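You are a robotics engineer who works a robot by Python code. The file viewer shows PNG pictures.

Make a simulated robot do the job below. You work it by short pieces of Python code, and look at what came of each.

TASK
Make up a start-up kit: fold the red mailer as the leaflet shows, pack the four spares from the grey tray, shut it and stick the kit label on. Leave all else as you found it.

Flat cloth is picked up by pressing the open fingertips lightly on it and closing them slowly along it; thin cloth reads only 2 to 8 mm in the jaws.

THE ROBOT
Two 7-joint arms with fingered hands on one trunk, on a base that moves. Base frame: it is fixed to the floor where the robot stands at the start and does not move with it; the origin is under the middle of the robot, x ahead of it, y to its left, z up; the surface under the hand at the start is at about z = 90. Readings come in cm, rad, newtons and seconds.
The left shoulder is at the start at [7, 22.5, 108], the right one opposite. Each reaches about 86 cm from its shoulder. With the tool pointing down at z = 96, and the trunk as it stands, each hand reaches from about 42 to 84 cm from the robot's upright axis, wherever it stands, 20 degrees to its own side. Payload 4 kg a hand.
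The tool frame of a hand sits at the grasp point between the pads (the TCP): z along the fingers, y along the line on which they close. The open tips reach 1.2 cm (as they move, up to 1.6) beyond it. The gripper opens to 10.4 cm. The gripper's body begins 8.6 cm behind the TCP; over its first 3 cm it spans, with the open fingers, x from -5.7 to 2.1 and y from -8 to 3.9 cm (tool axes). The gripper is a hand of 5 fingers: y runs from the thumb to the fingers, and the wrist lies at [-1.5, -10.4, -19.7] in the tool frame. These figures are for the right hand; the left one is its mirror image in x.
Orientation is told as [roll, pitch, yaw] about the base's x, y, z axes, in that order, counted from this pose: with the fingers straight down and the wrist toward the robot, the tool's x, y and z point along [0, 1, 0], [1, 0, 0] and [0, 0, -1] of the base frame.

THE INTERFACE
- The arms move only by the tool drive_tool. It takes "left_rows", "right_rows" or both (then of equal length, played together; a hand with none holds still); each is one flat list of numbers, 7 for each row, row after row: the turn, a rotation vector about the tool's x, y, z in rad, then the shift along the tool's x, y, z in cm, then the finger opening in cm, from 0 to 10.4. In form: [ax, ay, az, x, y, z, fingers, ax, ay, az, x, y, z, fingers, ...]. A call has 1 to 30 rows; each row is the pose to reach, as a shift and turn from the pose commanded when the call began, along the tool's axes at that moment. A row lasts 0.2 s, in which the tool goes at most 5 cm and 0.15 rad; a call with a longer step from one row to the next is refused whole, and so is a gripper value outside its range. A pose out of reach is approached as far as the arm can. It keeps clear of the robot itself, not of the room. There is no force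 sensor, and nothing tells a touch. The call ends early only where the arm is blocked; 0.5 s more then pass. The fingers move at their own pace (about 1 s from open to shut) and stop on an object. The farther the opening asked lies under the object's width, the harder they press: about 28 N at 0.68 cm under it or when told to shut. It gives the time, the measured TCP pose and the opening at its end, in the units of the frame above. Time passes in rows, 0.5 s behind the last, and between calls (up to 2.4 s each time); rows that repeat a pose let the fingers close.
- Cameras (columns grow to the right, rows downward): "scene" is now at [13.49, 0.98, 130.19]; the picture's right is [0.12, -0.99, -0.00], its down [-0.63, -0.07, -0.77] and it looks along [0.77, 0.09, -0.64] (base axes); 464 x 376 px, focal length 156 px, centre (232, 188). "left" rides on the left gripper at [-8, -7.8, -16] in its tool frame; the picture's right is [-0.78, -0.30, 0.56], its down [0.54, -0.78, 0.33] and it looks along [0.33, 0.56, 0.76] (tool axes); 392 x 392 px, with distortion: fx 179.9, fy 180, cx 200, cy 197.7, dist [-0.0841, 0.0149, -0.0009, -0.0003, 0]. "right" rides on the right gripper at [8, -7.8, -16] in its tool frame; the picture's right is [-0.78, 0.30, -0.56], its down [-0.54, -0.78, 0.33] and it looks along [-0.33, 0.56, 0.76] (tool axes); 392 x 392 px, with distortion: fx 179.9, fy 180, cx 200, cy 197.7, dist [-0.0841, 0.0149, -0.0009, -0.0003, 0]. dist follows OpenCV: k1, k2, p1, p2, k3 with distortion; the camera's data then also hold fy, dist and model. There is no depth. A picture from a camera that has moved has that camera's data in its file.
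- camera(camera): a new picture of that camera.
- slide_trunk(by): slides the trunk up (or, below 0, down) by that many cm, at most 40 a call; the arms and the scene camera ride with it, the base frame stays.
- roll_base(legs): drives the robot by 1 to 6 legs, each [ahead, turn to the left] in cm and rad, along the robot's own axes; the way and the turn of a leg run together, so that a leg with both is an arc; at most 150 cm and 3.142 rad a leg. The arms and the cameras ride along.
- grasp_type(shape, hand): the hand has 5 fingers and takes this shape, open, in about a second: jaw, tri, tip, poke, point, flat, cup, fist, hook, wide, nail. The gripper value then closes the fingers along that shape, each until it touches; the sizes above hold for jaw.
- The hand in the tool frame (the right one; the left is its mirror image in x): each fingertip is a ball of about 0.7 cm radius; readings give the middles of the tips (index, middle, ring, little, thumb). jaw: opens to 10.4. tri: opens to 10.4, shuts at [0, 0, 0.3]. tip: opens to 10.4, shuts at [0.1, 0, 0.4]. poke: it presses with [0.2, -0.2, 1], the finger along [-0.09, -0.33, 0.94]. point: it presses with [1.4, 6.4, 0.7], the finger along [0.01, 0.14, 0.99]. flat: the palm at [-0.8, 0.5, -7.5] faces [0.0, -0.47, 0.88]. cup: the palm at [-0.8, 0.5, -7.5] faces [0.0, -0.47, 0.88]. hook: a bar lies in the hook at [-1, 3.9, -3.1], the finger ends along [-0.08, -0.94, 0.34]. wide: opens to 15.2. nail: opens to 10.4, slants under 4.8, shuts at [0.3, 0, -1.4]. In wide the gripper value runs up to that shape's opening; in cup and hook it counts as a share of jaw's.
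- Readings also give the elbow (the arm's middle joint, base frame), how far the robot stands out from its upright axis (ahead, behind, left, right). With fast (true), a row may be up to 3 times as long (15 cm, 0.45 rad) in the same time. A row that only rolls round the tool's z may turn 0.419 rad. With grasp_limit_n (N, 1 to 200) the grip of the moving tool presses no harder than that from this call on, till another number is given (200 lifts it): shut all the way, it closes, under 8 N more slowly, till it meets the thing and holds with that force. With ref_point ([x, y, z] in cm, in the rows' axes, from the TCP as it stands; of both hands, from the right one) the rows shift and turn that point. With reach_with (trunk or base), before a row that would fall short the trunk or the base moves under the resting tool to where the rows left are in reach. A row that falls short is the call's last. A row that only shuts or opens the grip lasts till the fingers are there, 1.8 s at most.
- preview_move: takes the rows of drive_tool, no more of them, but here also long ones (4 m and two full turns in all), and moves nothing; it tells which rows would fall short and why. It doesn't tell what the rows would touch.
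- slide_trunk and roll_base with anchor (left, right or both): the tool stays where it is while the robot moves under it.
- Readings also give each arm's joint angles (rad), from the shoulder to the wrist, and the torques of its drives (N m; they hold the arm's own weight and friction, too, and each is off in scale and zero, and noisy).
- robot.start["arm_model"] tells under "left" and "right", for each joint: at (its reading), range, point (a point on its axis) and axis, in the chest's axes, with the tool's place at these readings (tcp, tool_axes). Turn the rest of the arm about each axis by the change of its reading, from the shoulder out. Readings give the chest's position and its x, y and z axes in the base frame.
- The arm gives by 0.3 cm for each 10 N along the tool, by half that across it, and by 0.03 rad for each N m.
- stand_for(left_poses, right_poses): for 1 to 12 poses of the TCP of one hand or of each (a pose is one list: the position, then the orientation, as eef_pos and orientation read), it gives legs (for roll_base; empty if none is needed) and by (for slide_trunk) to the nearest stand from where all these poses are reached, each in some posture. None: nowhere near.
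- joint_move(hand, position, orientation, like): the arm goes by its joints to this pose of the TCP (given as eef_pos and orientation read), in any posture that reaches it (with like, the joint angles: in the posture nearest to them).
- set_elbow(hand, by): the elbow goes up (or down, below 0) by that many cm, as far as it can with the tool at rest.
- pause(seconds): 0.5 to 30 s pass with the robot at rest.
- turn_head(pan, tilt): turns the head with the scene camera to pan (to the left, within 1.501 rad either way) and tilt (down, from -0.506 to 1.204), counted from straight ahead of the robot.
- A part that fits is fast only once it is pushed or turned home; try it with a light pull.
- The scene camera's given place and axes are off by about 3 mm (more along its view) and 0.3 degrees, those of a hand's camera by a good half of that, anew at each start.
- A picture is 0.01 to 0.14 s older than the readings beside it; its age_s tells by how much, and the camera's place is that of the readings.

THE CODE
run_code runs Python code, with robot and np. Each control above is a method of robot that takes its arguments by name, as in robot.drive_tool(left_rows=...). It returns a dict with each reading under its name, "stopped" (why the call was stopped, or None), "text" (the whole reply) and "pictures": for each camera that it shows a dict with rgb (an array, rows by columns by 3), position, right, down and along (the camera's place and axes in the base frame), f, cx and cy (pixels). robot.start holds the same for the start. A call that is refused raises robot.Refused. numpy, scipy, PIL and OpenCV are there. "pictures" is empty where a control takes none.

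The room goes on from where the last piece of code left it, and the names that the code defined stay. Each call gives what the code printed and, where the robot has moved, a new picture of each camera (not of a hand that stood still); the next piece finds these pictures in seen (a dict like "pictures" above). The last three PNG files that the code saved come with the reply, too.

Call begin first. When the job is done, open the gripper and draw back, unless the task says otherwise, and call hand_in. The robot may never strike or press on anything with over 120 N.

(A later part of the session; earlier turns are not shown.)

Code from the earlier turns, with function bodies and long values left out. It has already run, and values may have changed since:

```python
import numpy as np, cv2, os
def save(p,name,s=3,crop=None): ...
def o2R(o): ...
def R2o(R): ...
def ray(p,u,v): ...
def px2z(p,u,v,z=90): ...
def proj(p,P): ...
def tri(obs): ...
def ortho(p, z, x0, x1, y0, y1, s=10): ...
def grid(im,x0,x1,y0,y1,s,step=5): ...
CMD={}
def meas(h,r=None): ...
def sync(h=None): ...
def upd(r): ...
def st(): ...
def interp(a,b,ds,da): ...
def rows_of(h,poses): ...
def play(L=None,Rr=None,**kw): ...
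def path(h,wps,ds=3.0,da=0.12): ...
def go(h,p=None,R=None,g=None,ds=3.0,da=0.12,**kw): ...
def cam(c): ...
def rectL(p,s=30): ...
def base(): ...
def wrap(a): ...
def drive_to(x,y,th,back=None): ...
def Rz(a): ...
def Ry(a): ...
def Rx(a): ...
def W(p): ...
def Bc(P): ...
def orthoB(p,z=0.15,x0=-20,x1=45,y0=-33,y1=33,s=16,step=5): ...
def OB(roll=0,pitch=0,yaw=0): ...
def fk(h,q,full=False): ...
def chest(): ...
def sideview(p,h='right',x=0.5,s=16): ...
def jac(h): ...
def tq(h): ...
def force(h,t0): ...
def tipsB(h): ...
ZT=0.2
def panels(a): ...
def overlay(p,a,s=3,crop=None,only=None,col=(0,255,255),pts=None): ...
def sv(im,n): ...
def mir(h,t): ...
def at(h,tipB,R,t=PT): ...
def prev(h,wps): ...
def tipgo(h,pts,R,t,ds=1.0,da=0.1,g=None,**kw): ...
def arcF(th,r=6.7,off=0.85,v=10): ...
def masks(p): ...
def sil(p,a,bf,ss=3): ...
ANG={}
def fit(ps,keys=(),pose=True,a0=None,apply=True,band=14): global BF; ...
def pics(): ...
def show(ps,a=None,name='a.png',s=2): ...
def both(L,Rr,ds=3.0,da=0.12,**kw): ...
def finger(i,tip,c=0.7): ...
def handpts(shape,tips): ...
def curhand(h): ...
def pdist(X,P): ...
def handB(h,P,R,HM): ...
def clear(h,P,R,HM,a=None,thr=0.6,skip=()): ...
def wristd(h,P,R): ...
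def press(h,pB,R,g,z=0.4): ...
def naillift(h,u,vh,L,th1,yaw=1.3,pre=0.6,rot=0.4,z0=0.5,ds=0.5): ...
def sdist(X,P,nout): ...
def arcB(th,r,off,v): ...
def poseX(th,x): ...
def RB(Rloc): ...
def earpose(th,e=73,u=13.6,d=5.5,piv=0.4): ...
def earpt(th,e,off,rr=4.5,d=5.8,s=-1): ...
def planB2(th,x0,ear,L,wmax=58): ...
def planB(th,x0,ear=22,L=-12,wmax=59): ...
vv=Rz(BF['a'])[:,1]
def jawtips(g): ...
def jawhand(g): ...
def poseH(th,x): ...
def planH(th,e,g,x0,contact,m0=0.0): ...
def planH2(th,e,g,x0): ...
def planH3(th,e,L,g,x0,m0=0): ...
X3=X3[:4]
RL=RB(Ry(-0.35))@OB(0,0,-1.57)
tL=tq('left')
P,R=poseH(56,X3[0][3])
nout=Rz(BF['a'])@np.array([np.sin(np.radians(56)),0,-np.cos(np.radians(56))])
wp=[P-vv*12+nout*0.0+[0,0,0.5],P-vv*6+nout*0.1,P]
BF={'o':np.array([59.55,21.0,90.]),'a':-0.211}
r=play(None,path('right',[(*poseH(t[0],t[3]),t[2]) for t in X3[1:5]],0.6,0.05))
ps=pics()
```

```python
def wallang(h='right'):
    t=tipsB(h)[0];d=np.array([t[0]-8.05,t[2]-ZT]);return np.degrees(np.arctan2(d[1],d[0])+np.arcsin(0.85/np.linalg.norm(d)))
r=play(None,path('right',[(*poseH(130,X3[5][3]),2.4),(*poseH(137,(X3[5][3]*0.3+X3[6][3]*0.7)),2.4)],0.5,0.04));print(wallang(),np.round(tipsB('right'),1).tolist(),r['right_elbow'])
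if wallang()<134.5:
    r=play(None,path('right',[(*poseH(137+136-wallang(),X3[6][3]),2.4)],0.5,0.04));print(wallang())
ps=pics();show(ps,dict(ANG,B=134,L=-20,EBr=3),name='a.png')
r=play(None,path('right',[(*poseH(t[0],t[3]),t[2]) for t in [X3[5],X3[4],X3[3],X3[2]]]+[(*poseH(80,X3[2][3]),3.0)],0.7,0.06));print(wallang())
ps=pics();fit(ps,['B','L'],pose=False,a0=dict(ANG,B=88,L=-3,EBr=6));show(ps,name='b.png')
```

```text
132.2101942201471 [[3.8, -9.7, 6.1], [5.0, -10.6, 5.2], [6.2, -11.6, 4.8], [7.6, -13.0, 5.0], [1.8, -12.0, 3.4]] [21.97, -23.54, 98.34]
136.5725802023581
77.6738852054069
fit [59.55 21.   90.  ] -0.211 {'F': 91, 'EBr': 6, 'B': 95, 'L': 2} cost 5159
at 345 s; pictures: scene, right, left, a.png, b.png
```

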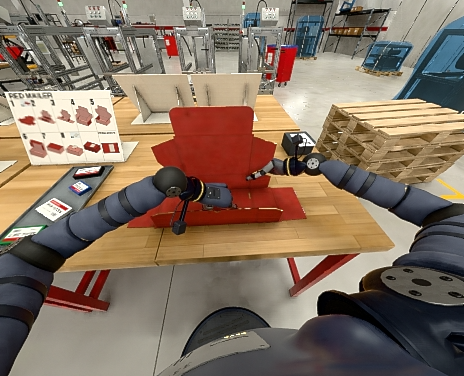

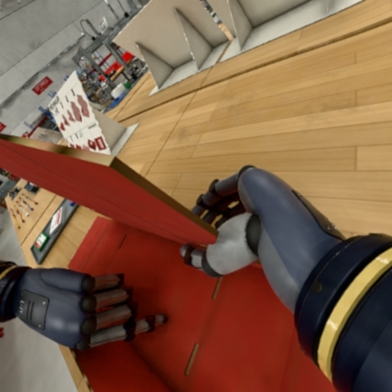

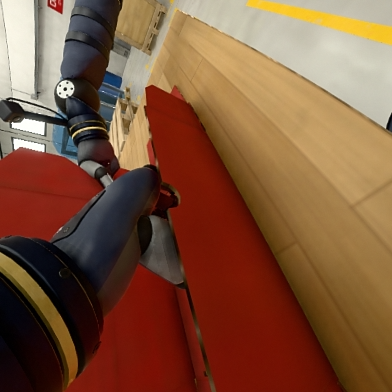

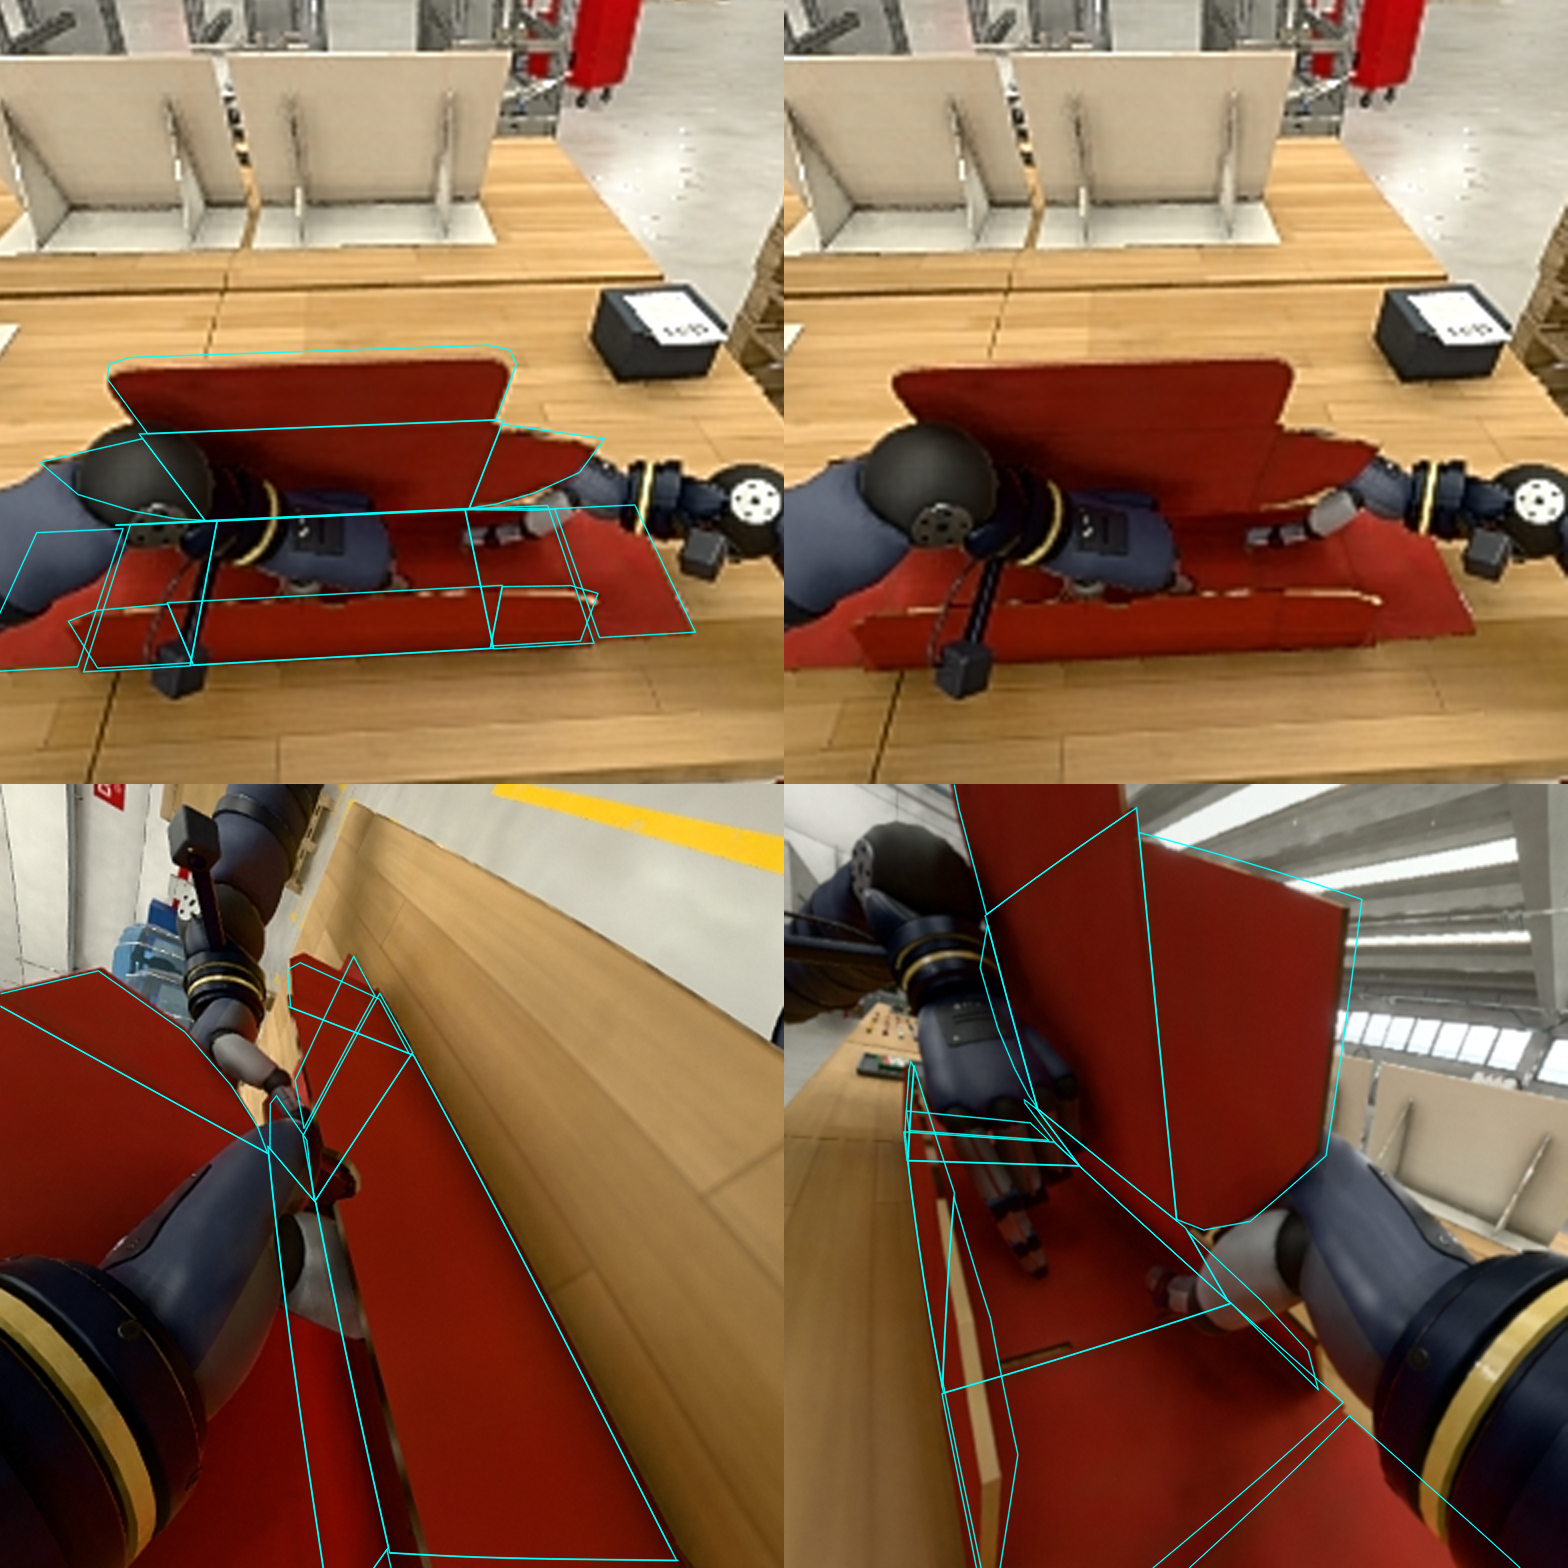

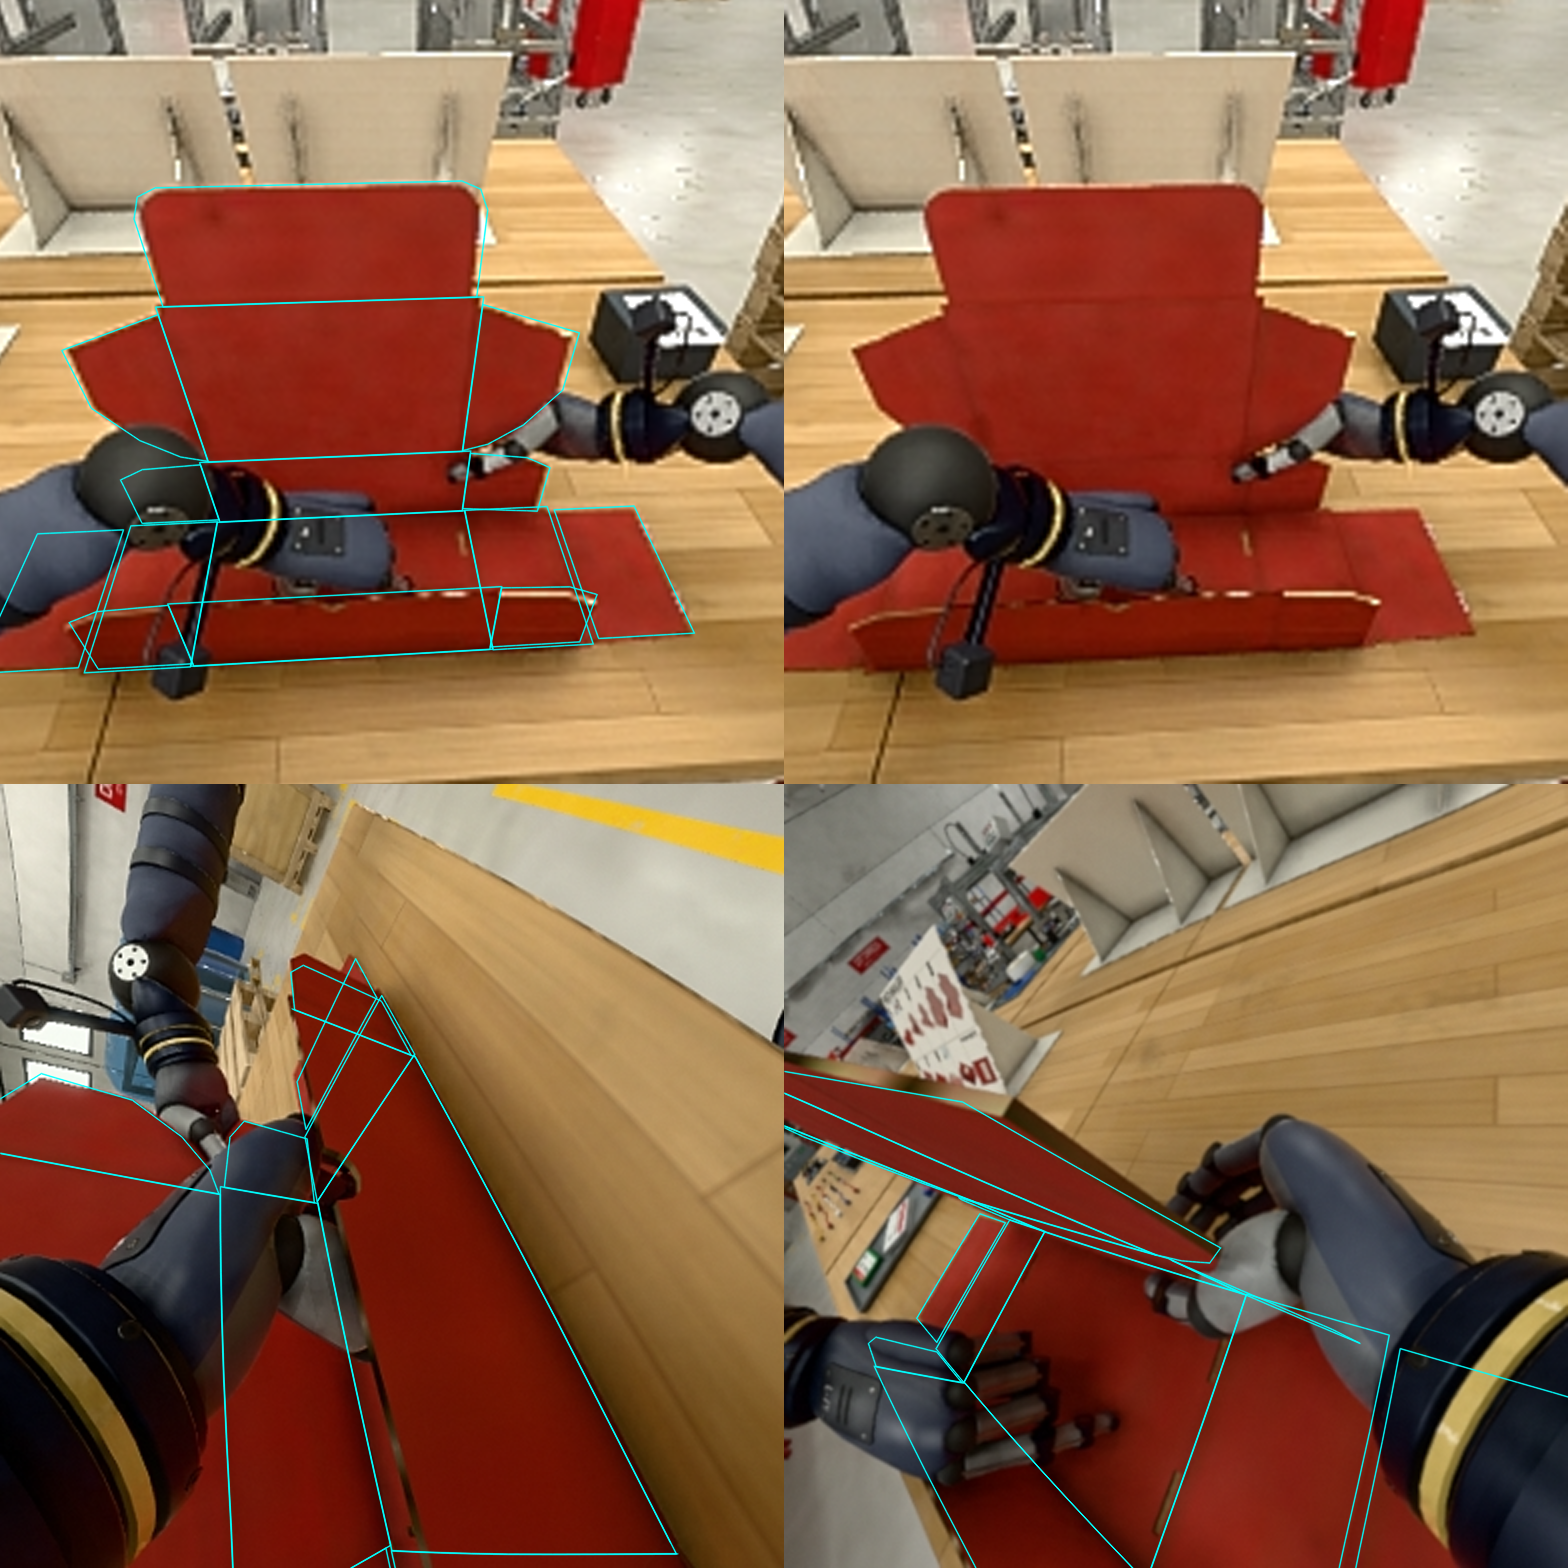

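```python
def poseHg(th,g,x=None):
    x=(X3[1][3] if x is None else x).copy();x[5]=x[5]+(2.4-g)/2*0.95;x[4]=-10.6;return (*poseH(th,x),g)
def thumbang():
    t=tipsB('right')[4];d=np.array([t[0]-8.05,t[2]-ZT]);return np.degrees(np.arctan2(d[1],d[0])-np.arcsin(0.85/np.linalg.norm(d)))
r=play(None,path('right',[poseHg(78,1.2),poseHg(62,1.2)],0.6,0.05));print(thumbang(),wallang())
r=play(None,path('right',[poseHg(76,1.2),poseHg(76,3.6)],0.6,0.05));print(thumbang(),wallang())
ps=pics();fit(ps,['B','L'],pose=False,a0=dict(ANG,B=90,L=0,EBr=6));show(ps,name='b.png')
```

```text
69.86989382124462 63.82233476005564
102.25155787279266 75.52479673436234
fit [59.55 21.   90.  ] -0.211 {'F': 91, 'EBr': 6, 'B': 82, 'L': -10} cost 8139
at 353 s; pictures: scene, right, b.png
```

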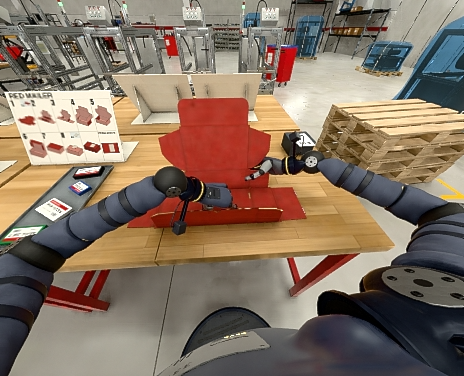

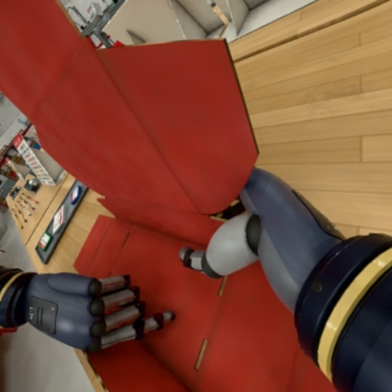

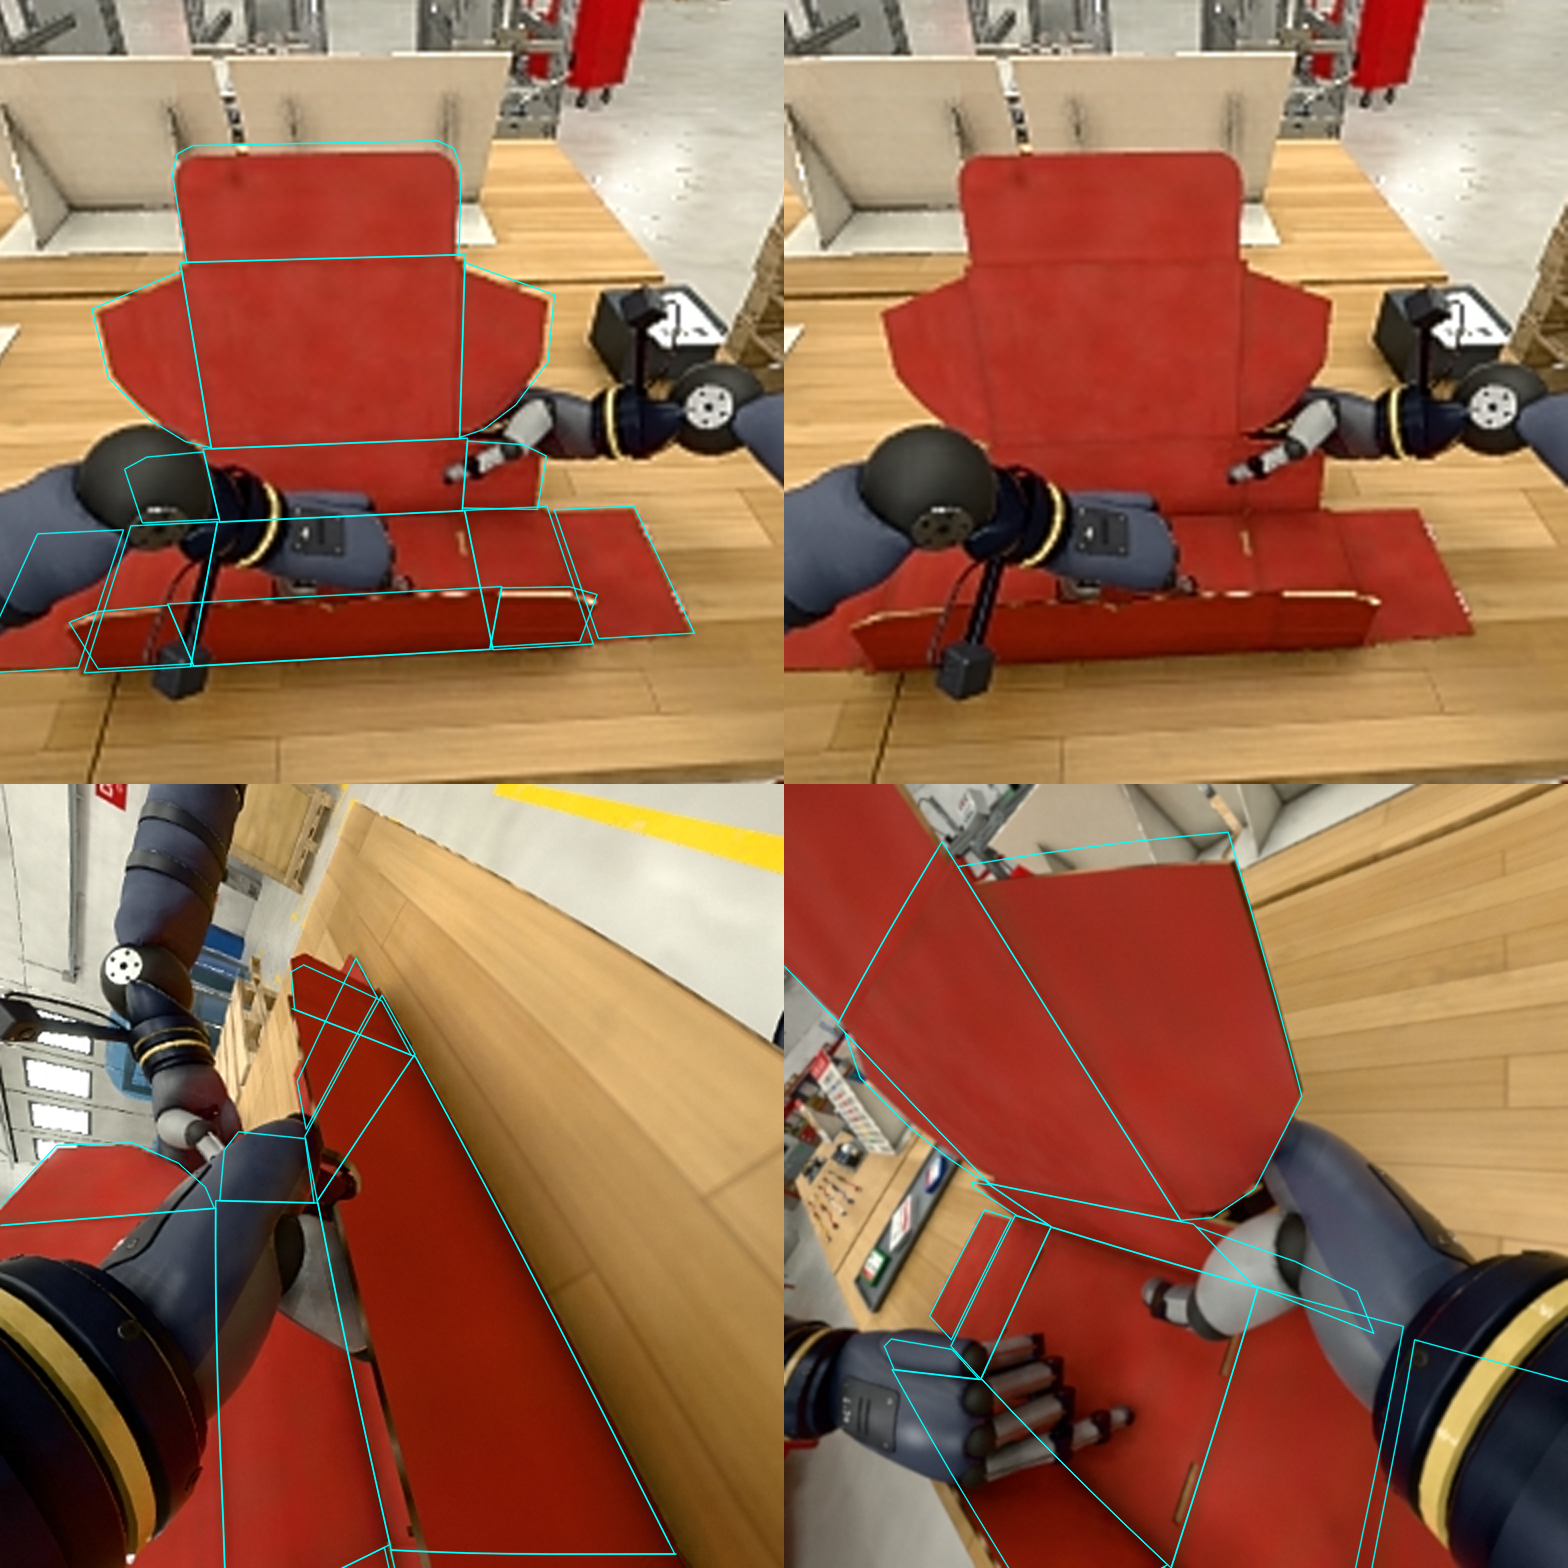

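```python
r=play(None,path('right',[(*poseH(t[0],t[3]),t[2]) for t in X3[2:6]]+[(*poseH(137,(X3[5][3]*0.3+X3[6][3]*0.7)),2.4)],0.6,0.05));print(wallang())
if wallang()<133.2:
    r=play(None,path('right',[(*poseH(137+134-wallang(),X3[6][3]),2.4)],0.5,0.04));print(wallang())
xo=X3[2][3].copy();xo[5]-=0.9;xo[2]=0.05
r=play(None,path('right',[(*poseH(t[0],t[3]),t[2]) for t in [X3[5],X3[4],X3[3]]]+[(*poseH(96,xo),4.2),(*poseH(82,xo),4.2)],0.6,0.05));print(wallang(),thumbang())
P,R=CMD['right'][:2];r=go('right',P-vv*13,ds=1.5)
ps=pics();fit(ps,['B','L','EBr'],pose=False,a0=dict(ANG,B=90,L=0,EBr=6));show(ps,name='b.png')
```

```text
133.34680718558639
82.0228721233921 112.59892443941705
fit [59.55 21.   90.  ] -0.211 {'F': 91, 'EBr': 10, 'B': 98, 'L': -1} cost 3634
at 368 s; pictures: scene, right, b.png
```

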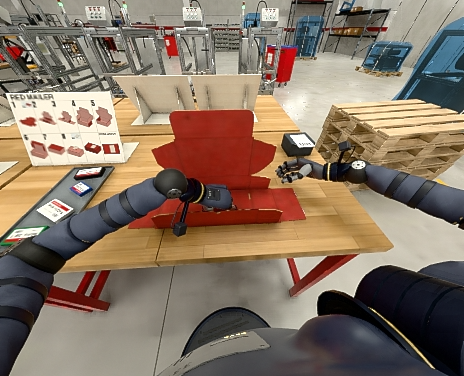

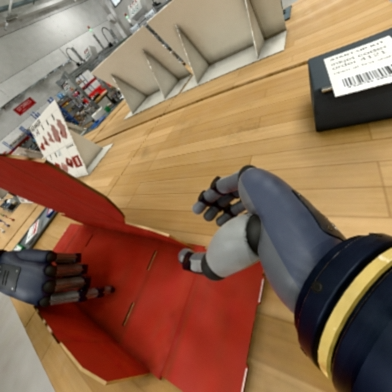

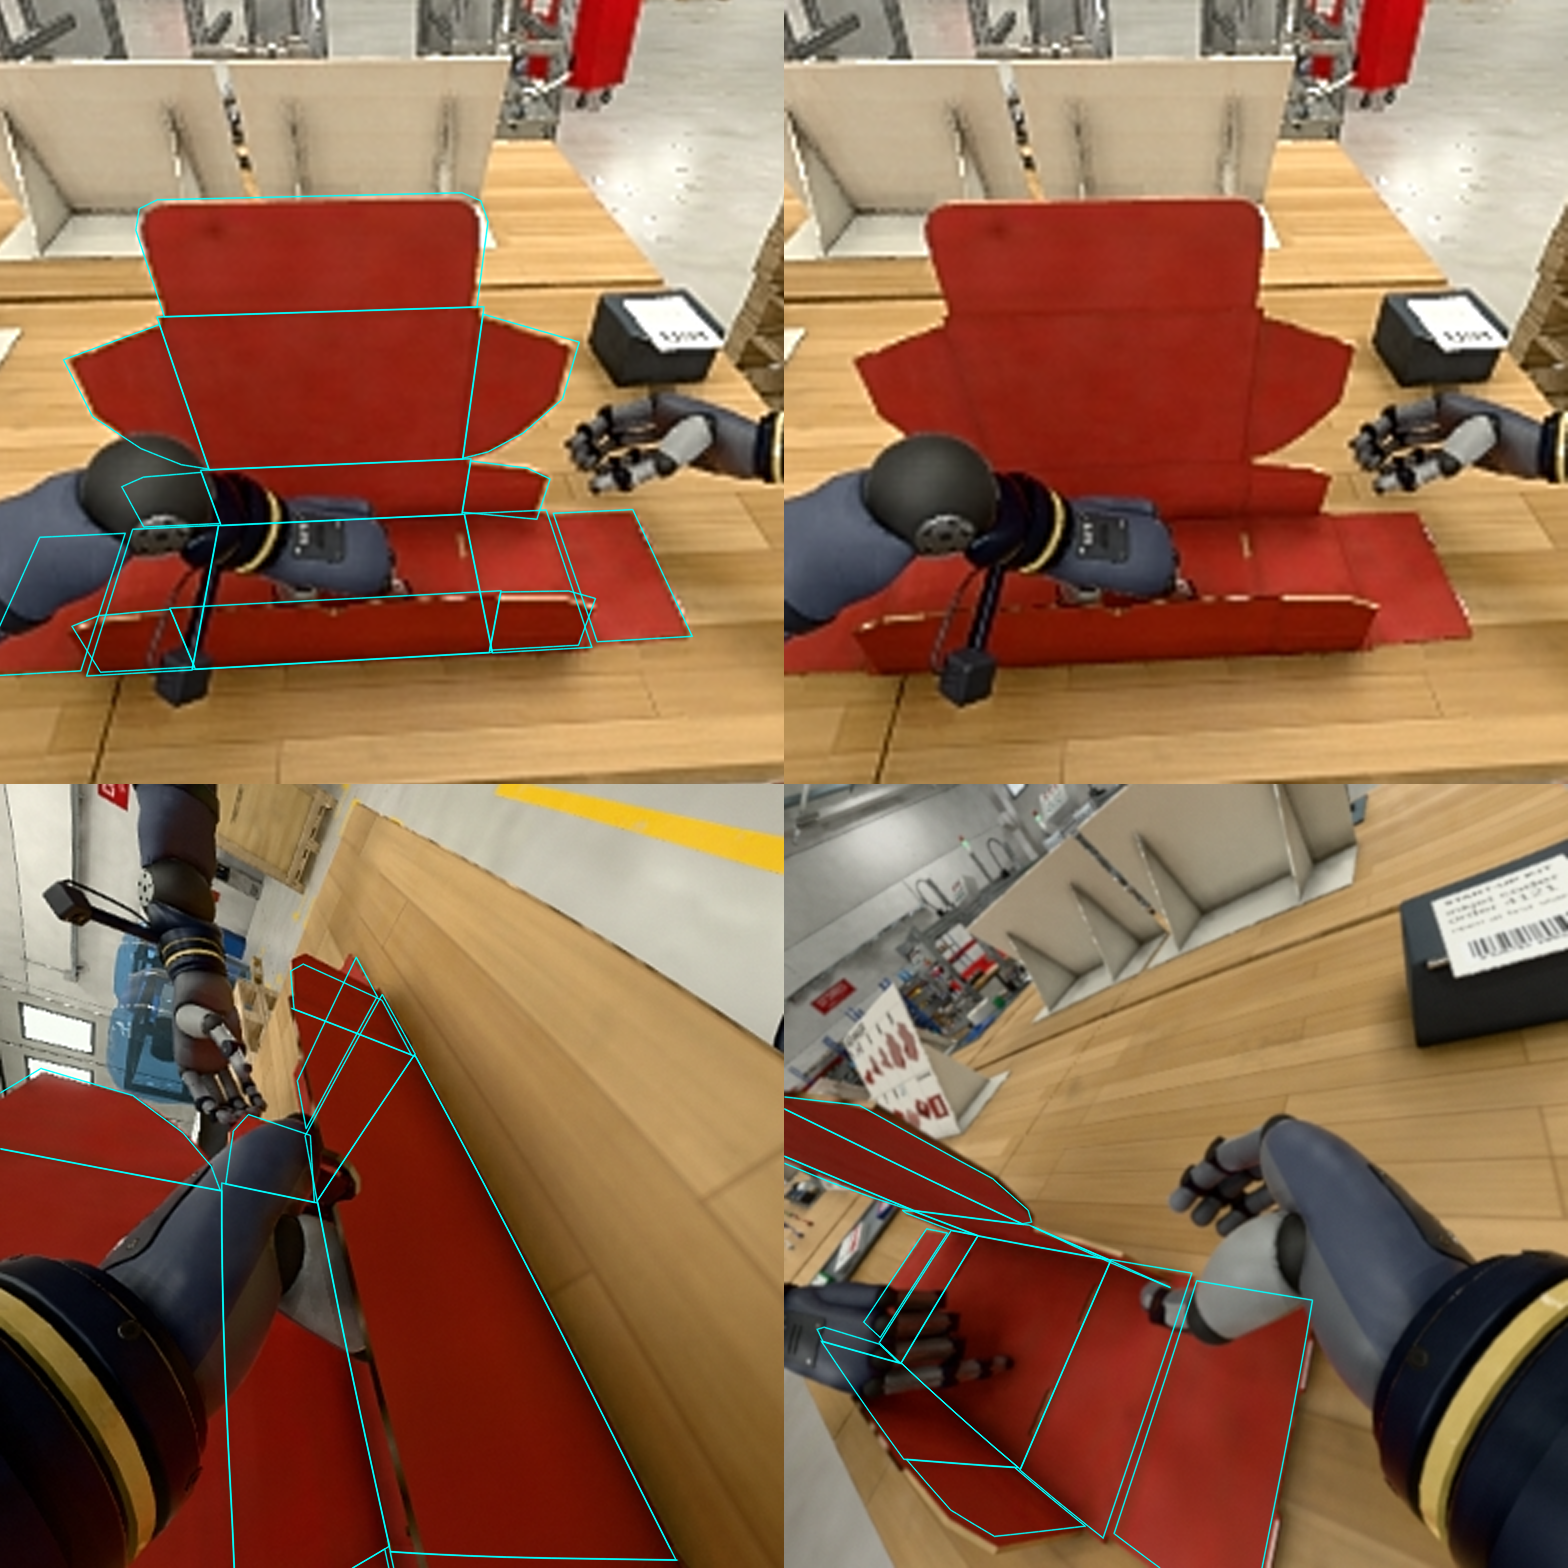

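```python
ANG.update(B=97,L=0,EBr=10,F=88)
P,R=CMD['right'][:2];r=go('right',W([6,-32,10]),OB(0,-0.3,1.5));r=upd(robot.grasp_type(shape='point',hand='right'));r=go('right',g=10.4);PT=np.array(r['right_fingertips'][0]);HPT=curhand('right');print(PT)
r=go('left',W([-1.5,-1,3.5]),ds=1);RL=RB(Ry(-0.22))@OB(0,0,-1.57)
r=go('left',W([1.5,4,3]),RL,ds=1.5);print(clear('left',W([1.5,4,1.2]),RL,curhand('left'),thr=1.5,skip=['base','table']))
r=go('left',W([1.5,4,0.0]),ds=0.6);print(np.round(tipsB('left'),1).tolist())
def earB(kind,s,e,z,d=6.2,off=0.85,wall=90):
    # kind +1 back, -1 front ; s +1 left, -1 right
    er=np.radians(e);n=d*np.sin(er)-off*np.cos(er);w=np.radians(wall-90)
    return np.array([kind*(8.05-n*np.cos(w)-(z-ZT)*np.sin(w)),s*(12.05+d*np.cos(er)+off*np.sin(er)),z])
SEQ=[(-8,4.5,1.75,-0.4,97),(10,4.5,1.75,-0.4,96),(35,4.5,1.65,-0.35,94),(60,4.2,1.5,-0.3,93),(90,3.8,1.3,-0.25,92),(115,2.6,1.1,-0.2,92),(137,1.5,0.95,-0.15,92)]
for e,z,yaw,pi,wl in SEQ:
    R=OB(0,pi,yaw);P=at('right',earB(1,-1,e,z,wall=wl),R,PT);print(e,np.round(earB(1,-1,e,z,wall=wl),1),wristd('right',P,R),clear('right',P,R,HPT,dict(ANG,B=wl,EBr=max(e,10)),thr=1.0))
```

```text
[1.38 6.23 0.05]
L/palm:1.4
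left err [-0.42  0.04  1.16] 0.012
[[1.2, -1.1, 0.9], [0.8, 4.4, 6.0], [2.3, 4.7, 7.2], [3.2, 4.8, 8.0], [1.1, 9.7, 1.0]]
-8 [  9.2 -18.1   4.5] 55.4 
10 [  7.4 -18.3   4.5] 53.7 EBr/idxD:0.1 EBr/idxM:0.4
35 [  4.9 -17.6   4.5] 48.9 EBr/idxD:0.1 EBr/idxM:0.3
60 [  2.9 -15.9   4.2] 43.2 EBr/idxD:0.1 EBr/idxM:0.2
90 [  1.7 -12.9   3.8] 36.8 EBr/idxD:0.1 EBr/idxM:0.1
115 [  2.  -10.2   2.6] 32.4 EBr/idxD:-0.1 EBr/idxM:-0.1 EBr/idxP:0.7
137 [ 3.2 -8.1  1.5] 30.8 EBr/idxD:-0.2 EBr/idxM:-0.2 EBr/idxP:0.4 base/idxD:0.5 table/idxD:0.7
at 379 s; pictures: scene, right, left
```

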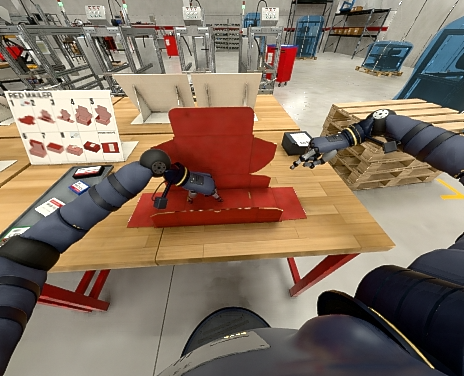

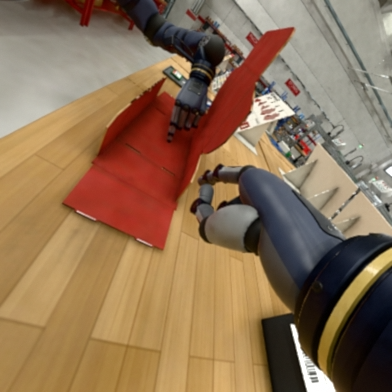

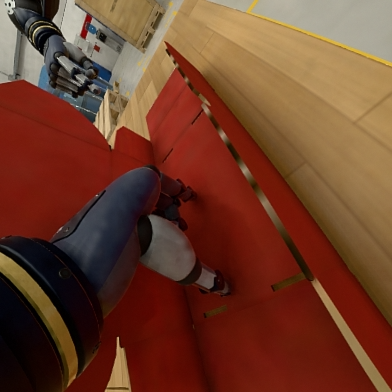

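```python
SEQ=[(-8,4.5,1.75,-0.4,97),(10,4.5,1.75,-0.4,96),(22,4.5,1.7,-0.4,95),(35,4.5,1.65,-0.38,94),(48,4.4,1.6,-0.36,93),(60,4.2,1.5,-0.35,93),(75,4.0,1.45,-0.35,92),(90,3.8,1.35,-0.35,92),(103,3.2,1.27,-0.33,92),(115,2.6,1.2,-0.33,92),(126,2.1,1.15,-0.32,92),(136,1.6,1.1,-0.3,92)]
pts=[earB(1,-1,e,z,wall=wl) for e,z,yaw,pi,wl in SEQ];Rs=[OB(0,pi,yaw) for e,z,yaw,pi,wl in SEQ]
print(clear('right',at('right',pts[-1],Rs[-1],PT),Rs[-1],HPT,dict(ANG,B=92,EBr=136),thr=1.5))
r=tipgo('right',[pts[0]+[0.5,-5,1],pts[0]],Rs[0],PT,ds=2)
r=tipgo('right',pts[1:],Rs[1:],PT,ds=0.7);print(np.round(tipsB('right')[0],1))
ps=pics();show(ps,dict(ANG,B=92,EBr=135),name='a.png')
r=tipgo('right',[earB(1,-1,115,1.4),earB(1,-1,90,1.4),[1.5,-16,2],[1.5,-20,7]],Rs[-1],PT,ds=1.2)
ps=pics();fit(ps,['B','L'],pose=False,a0=dict(ANG,B=92,L=0,EBr=90));show(ps,name='b.png')
```

```text
EBr/idxD:0 EBr/idxM:0 base/idxD:0.6 table/idxD:0.8 EBr/idxP:0.9
[ 3.3 -7.9  2.3]
fit [59.55 21.   90.  ] -0.211 {'F': 88, 'EBr': 90, 'B': 114, 'L': -16} cost 24413
at 393 s; pictures: scene, right, a.png, b.png
```

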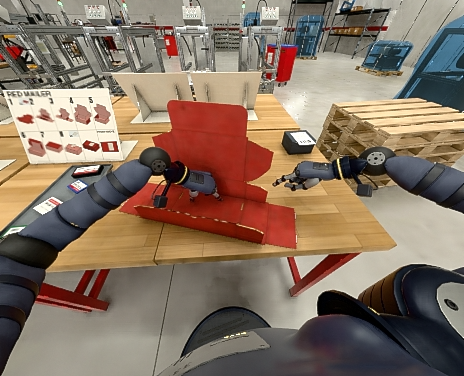

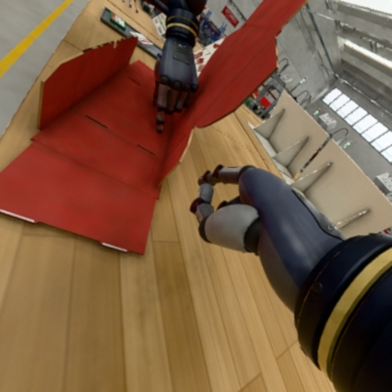

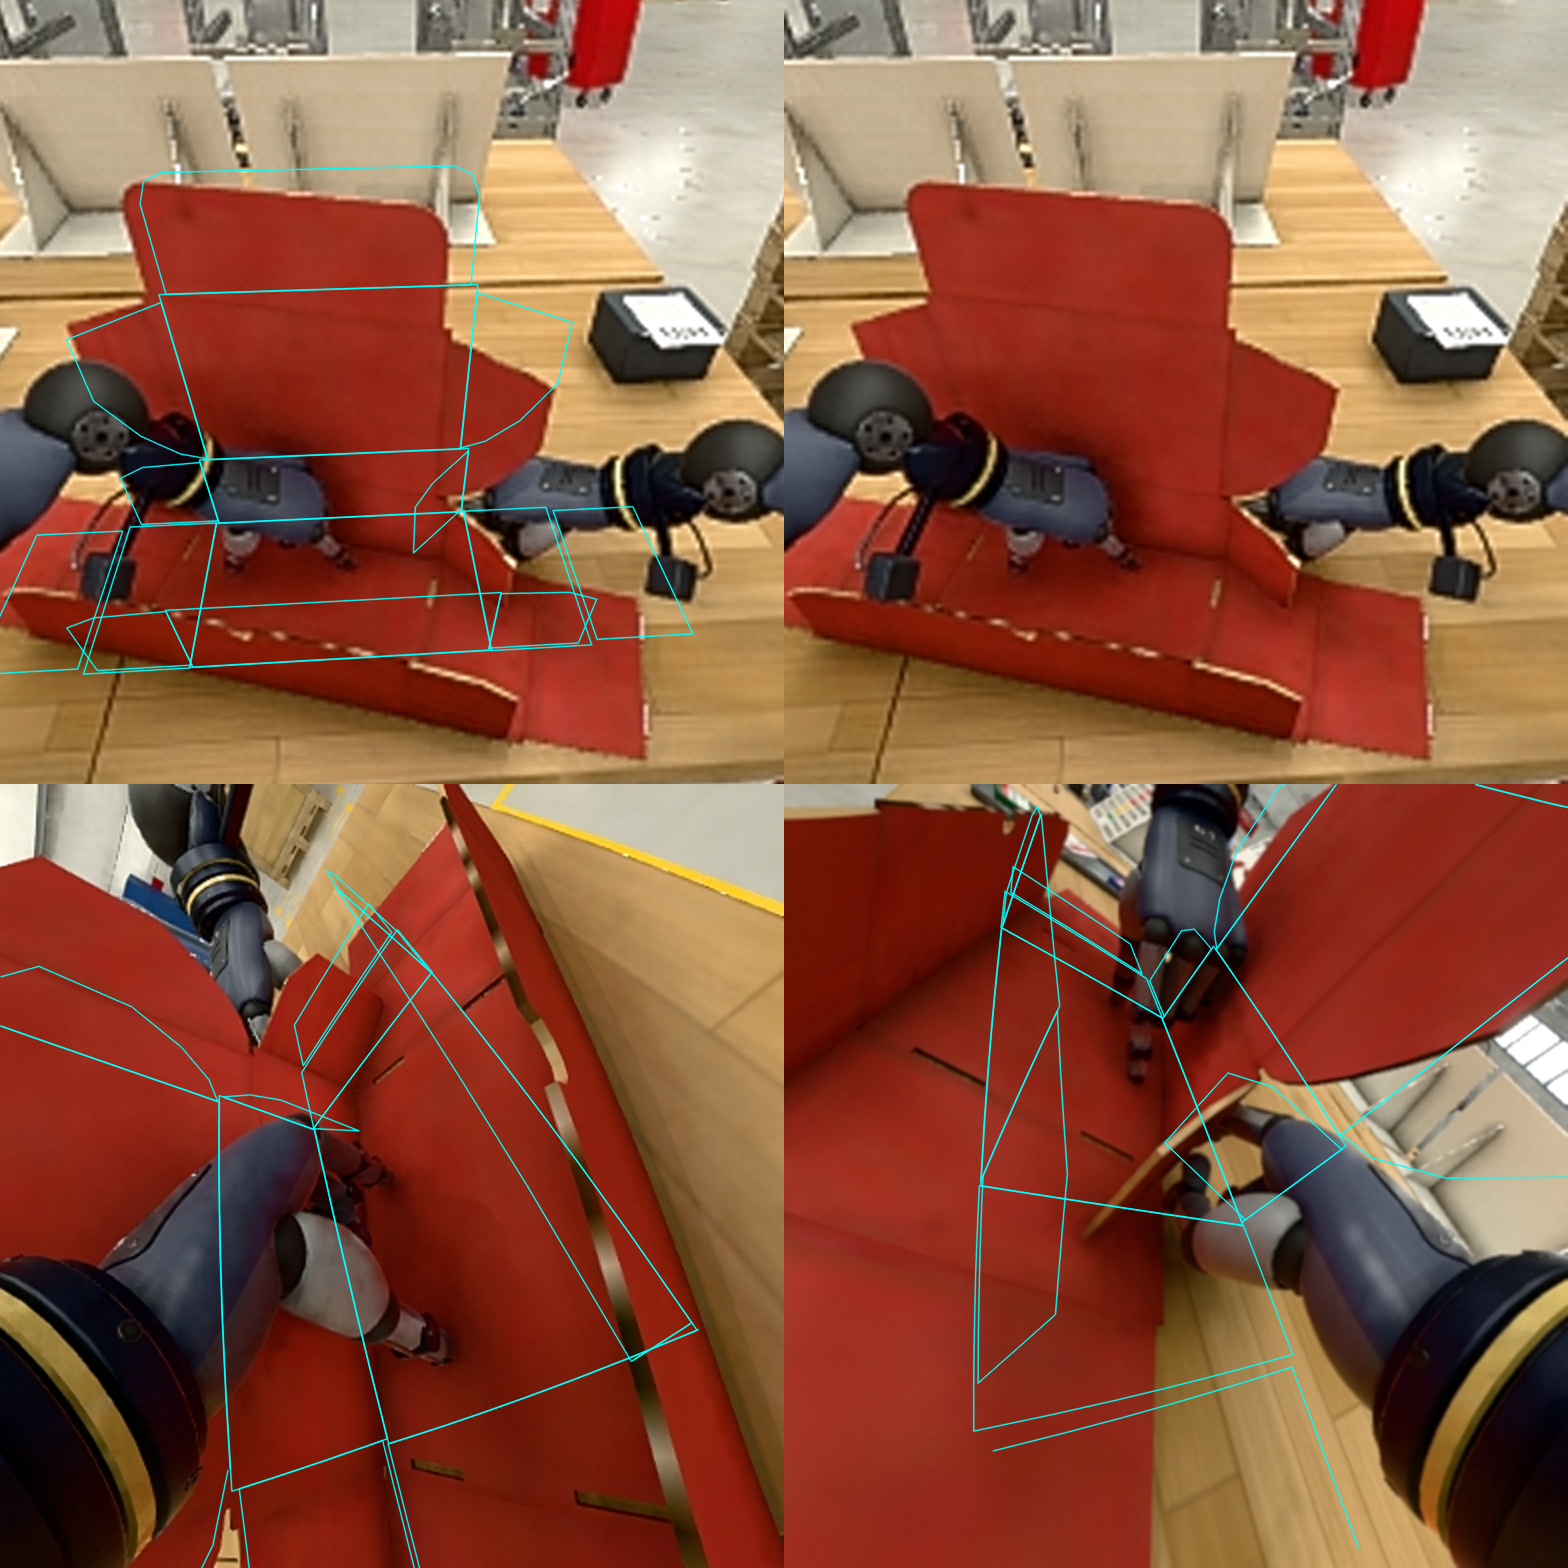

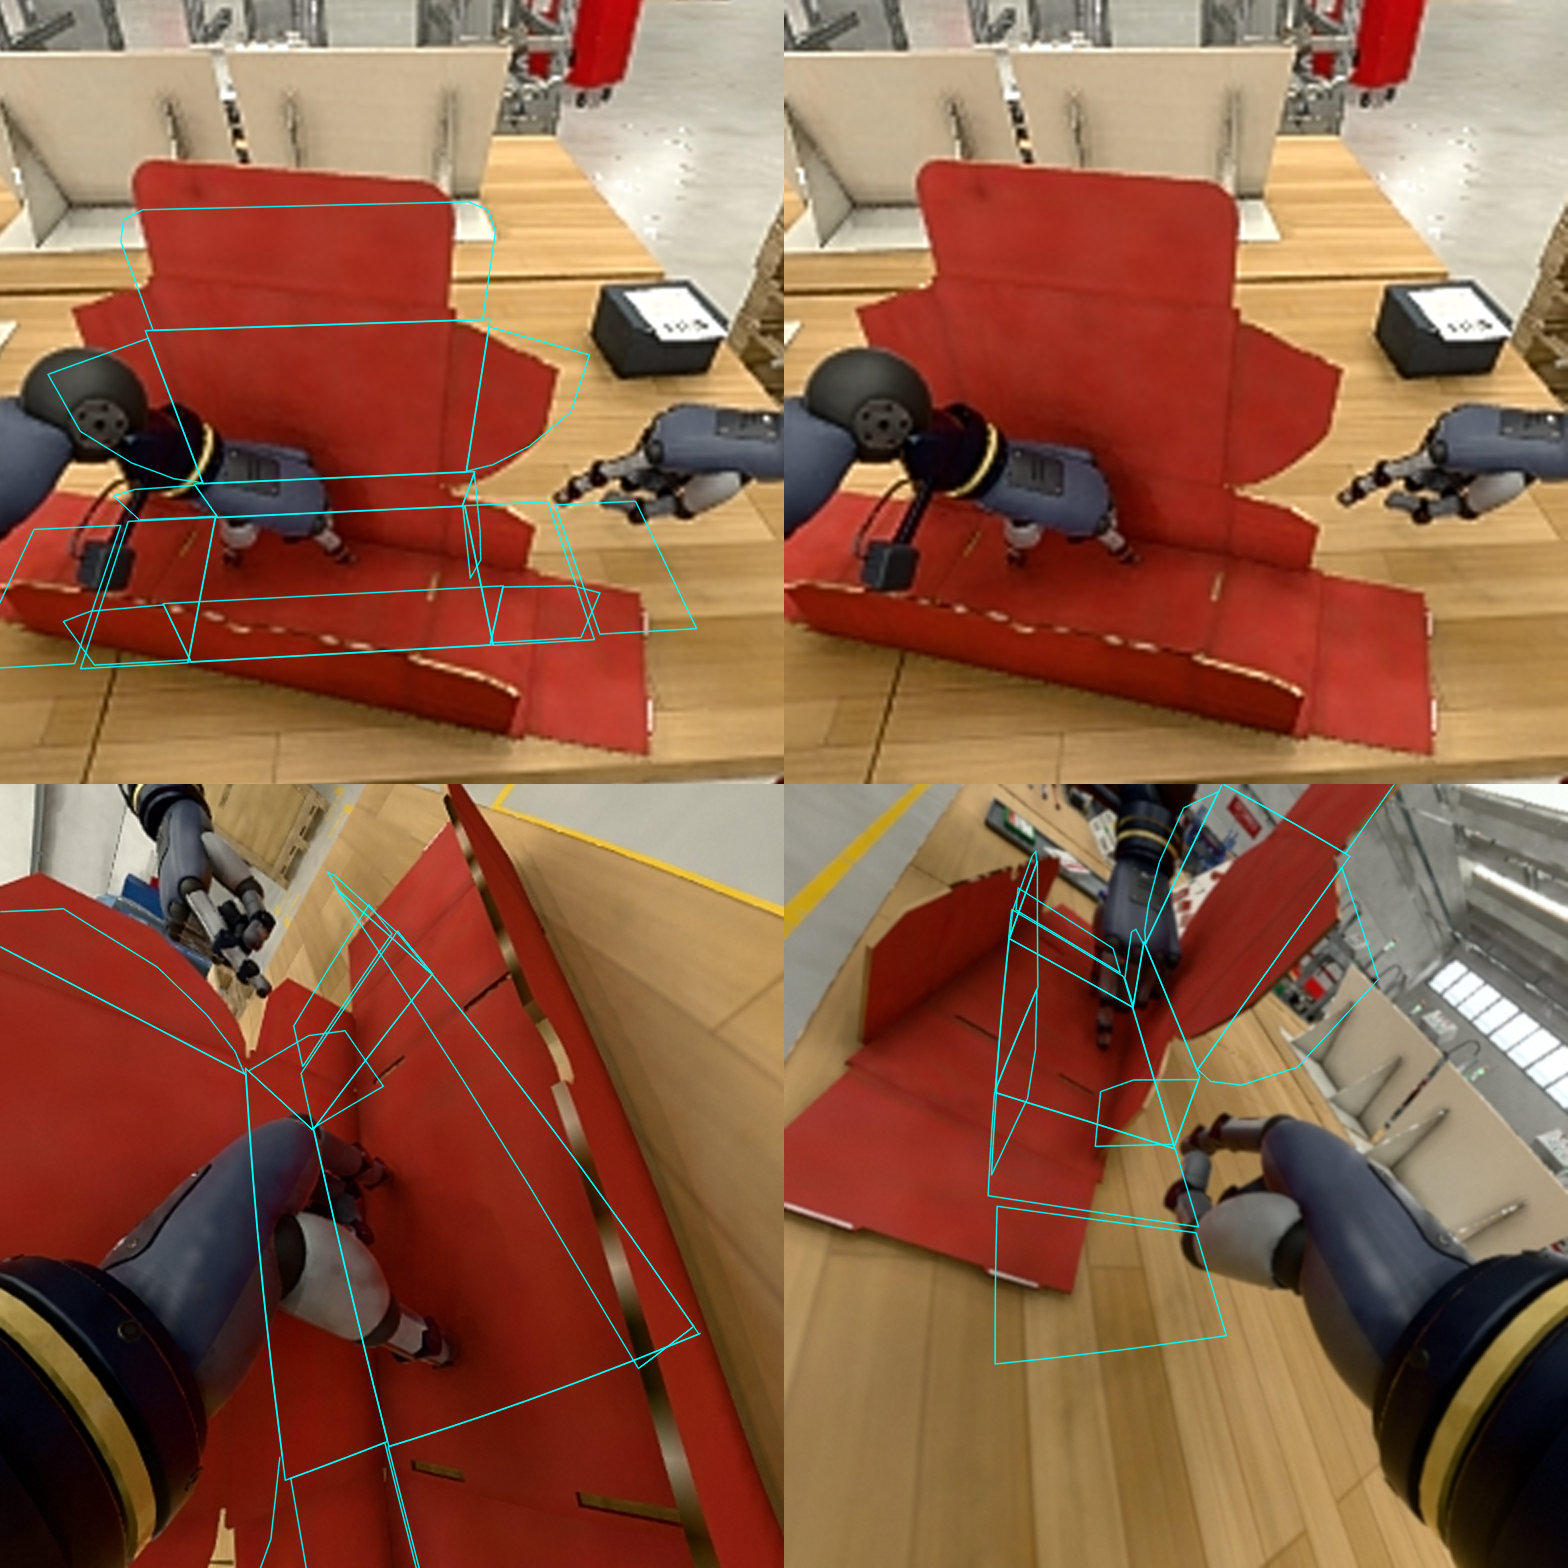

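```python
r=play(path('left',[(W([0.3,4,3]),),(W([-2.5,5,12]),),(W([-6,20,16]),OB(0,-0.2,-1.0))],1.5),path('right',[(W([-4,-28,16]),OB(0,-0.2,0.7))],2.5))
BF={'o':W([-2.9,0.6,0]),'a':-0.51};ANG.update(B=90,L=0,EBr=15,F=88)
ps=pics();fit(ps,['B','L'],band=25);fit(ps,['B','L']);show(ps,name='b.png');st()
```

```text
fit [58.24 25.29 90.  ] -0.5 {'F': 88, 'EBr': 15, 'B': 90, 'L': -2} cost 3628
fit [58.24 25.29 90.  ] -0.5 {'F': 88, 'EBr': 15, 'B': 90, 'L': -2} cost 3328
left [57.96, 41.95, 106.07] [-0.002, -0.199, -1.215] w 9.49 tip q [1.253, 0.922, -0.806, 1.997, 1.782, -1.283, -0.209] el [37.97, 76.68, 107.59]
right [49.95, -5.49, 106.17] [-0.004, -0.203, 0.491] w 0.02 point q [1.541, 1.902, -1.122, 2.342, 1.854, -1.012, 0.026] el [11.39, -25.98, 113.74]
t 398.3 base [12.13, 28.0, 0.024] chest [11.87, 28.07, 112.81]
at 398 s; pictures: scene, right, left, b.png
```

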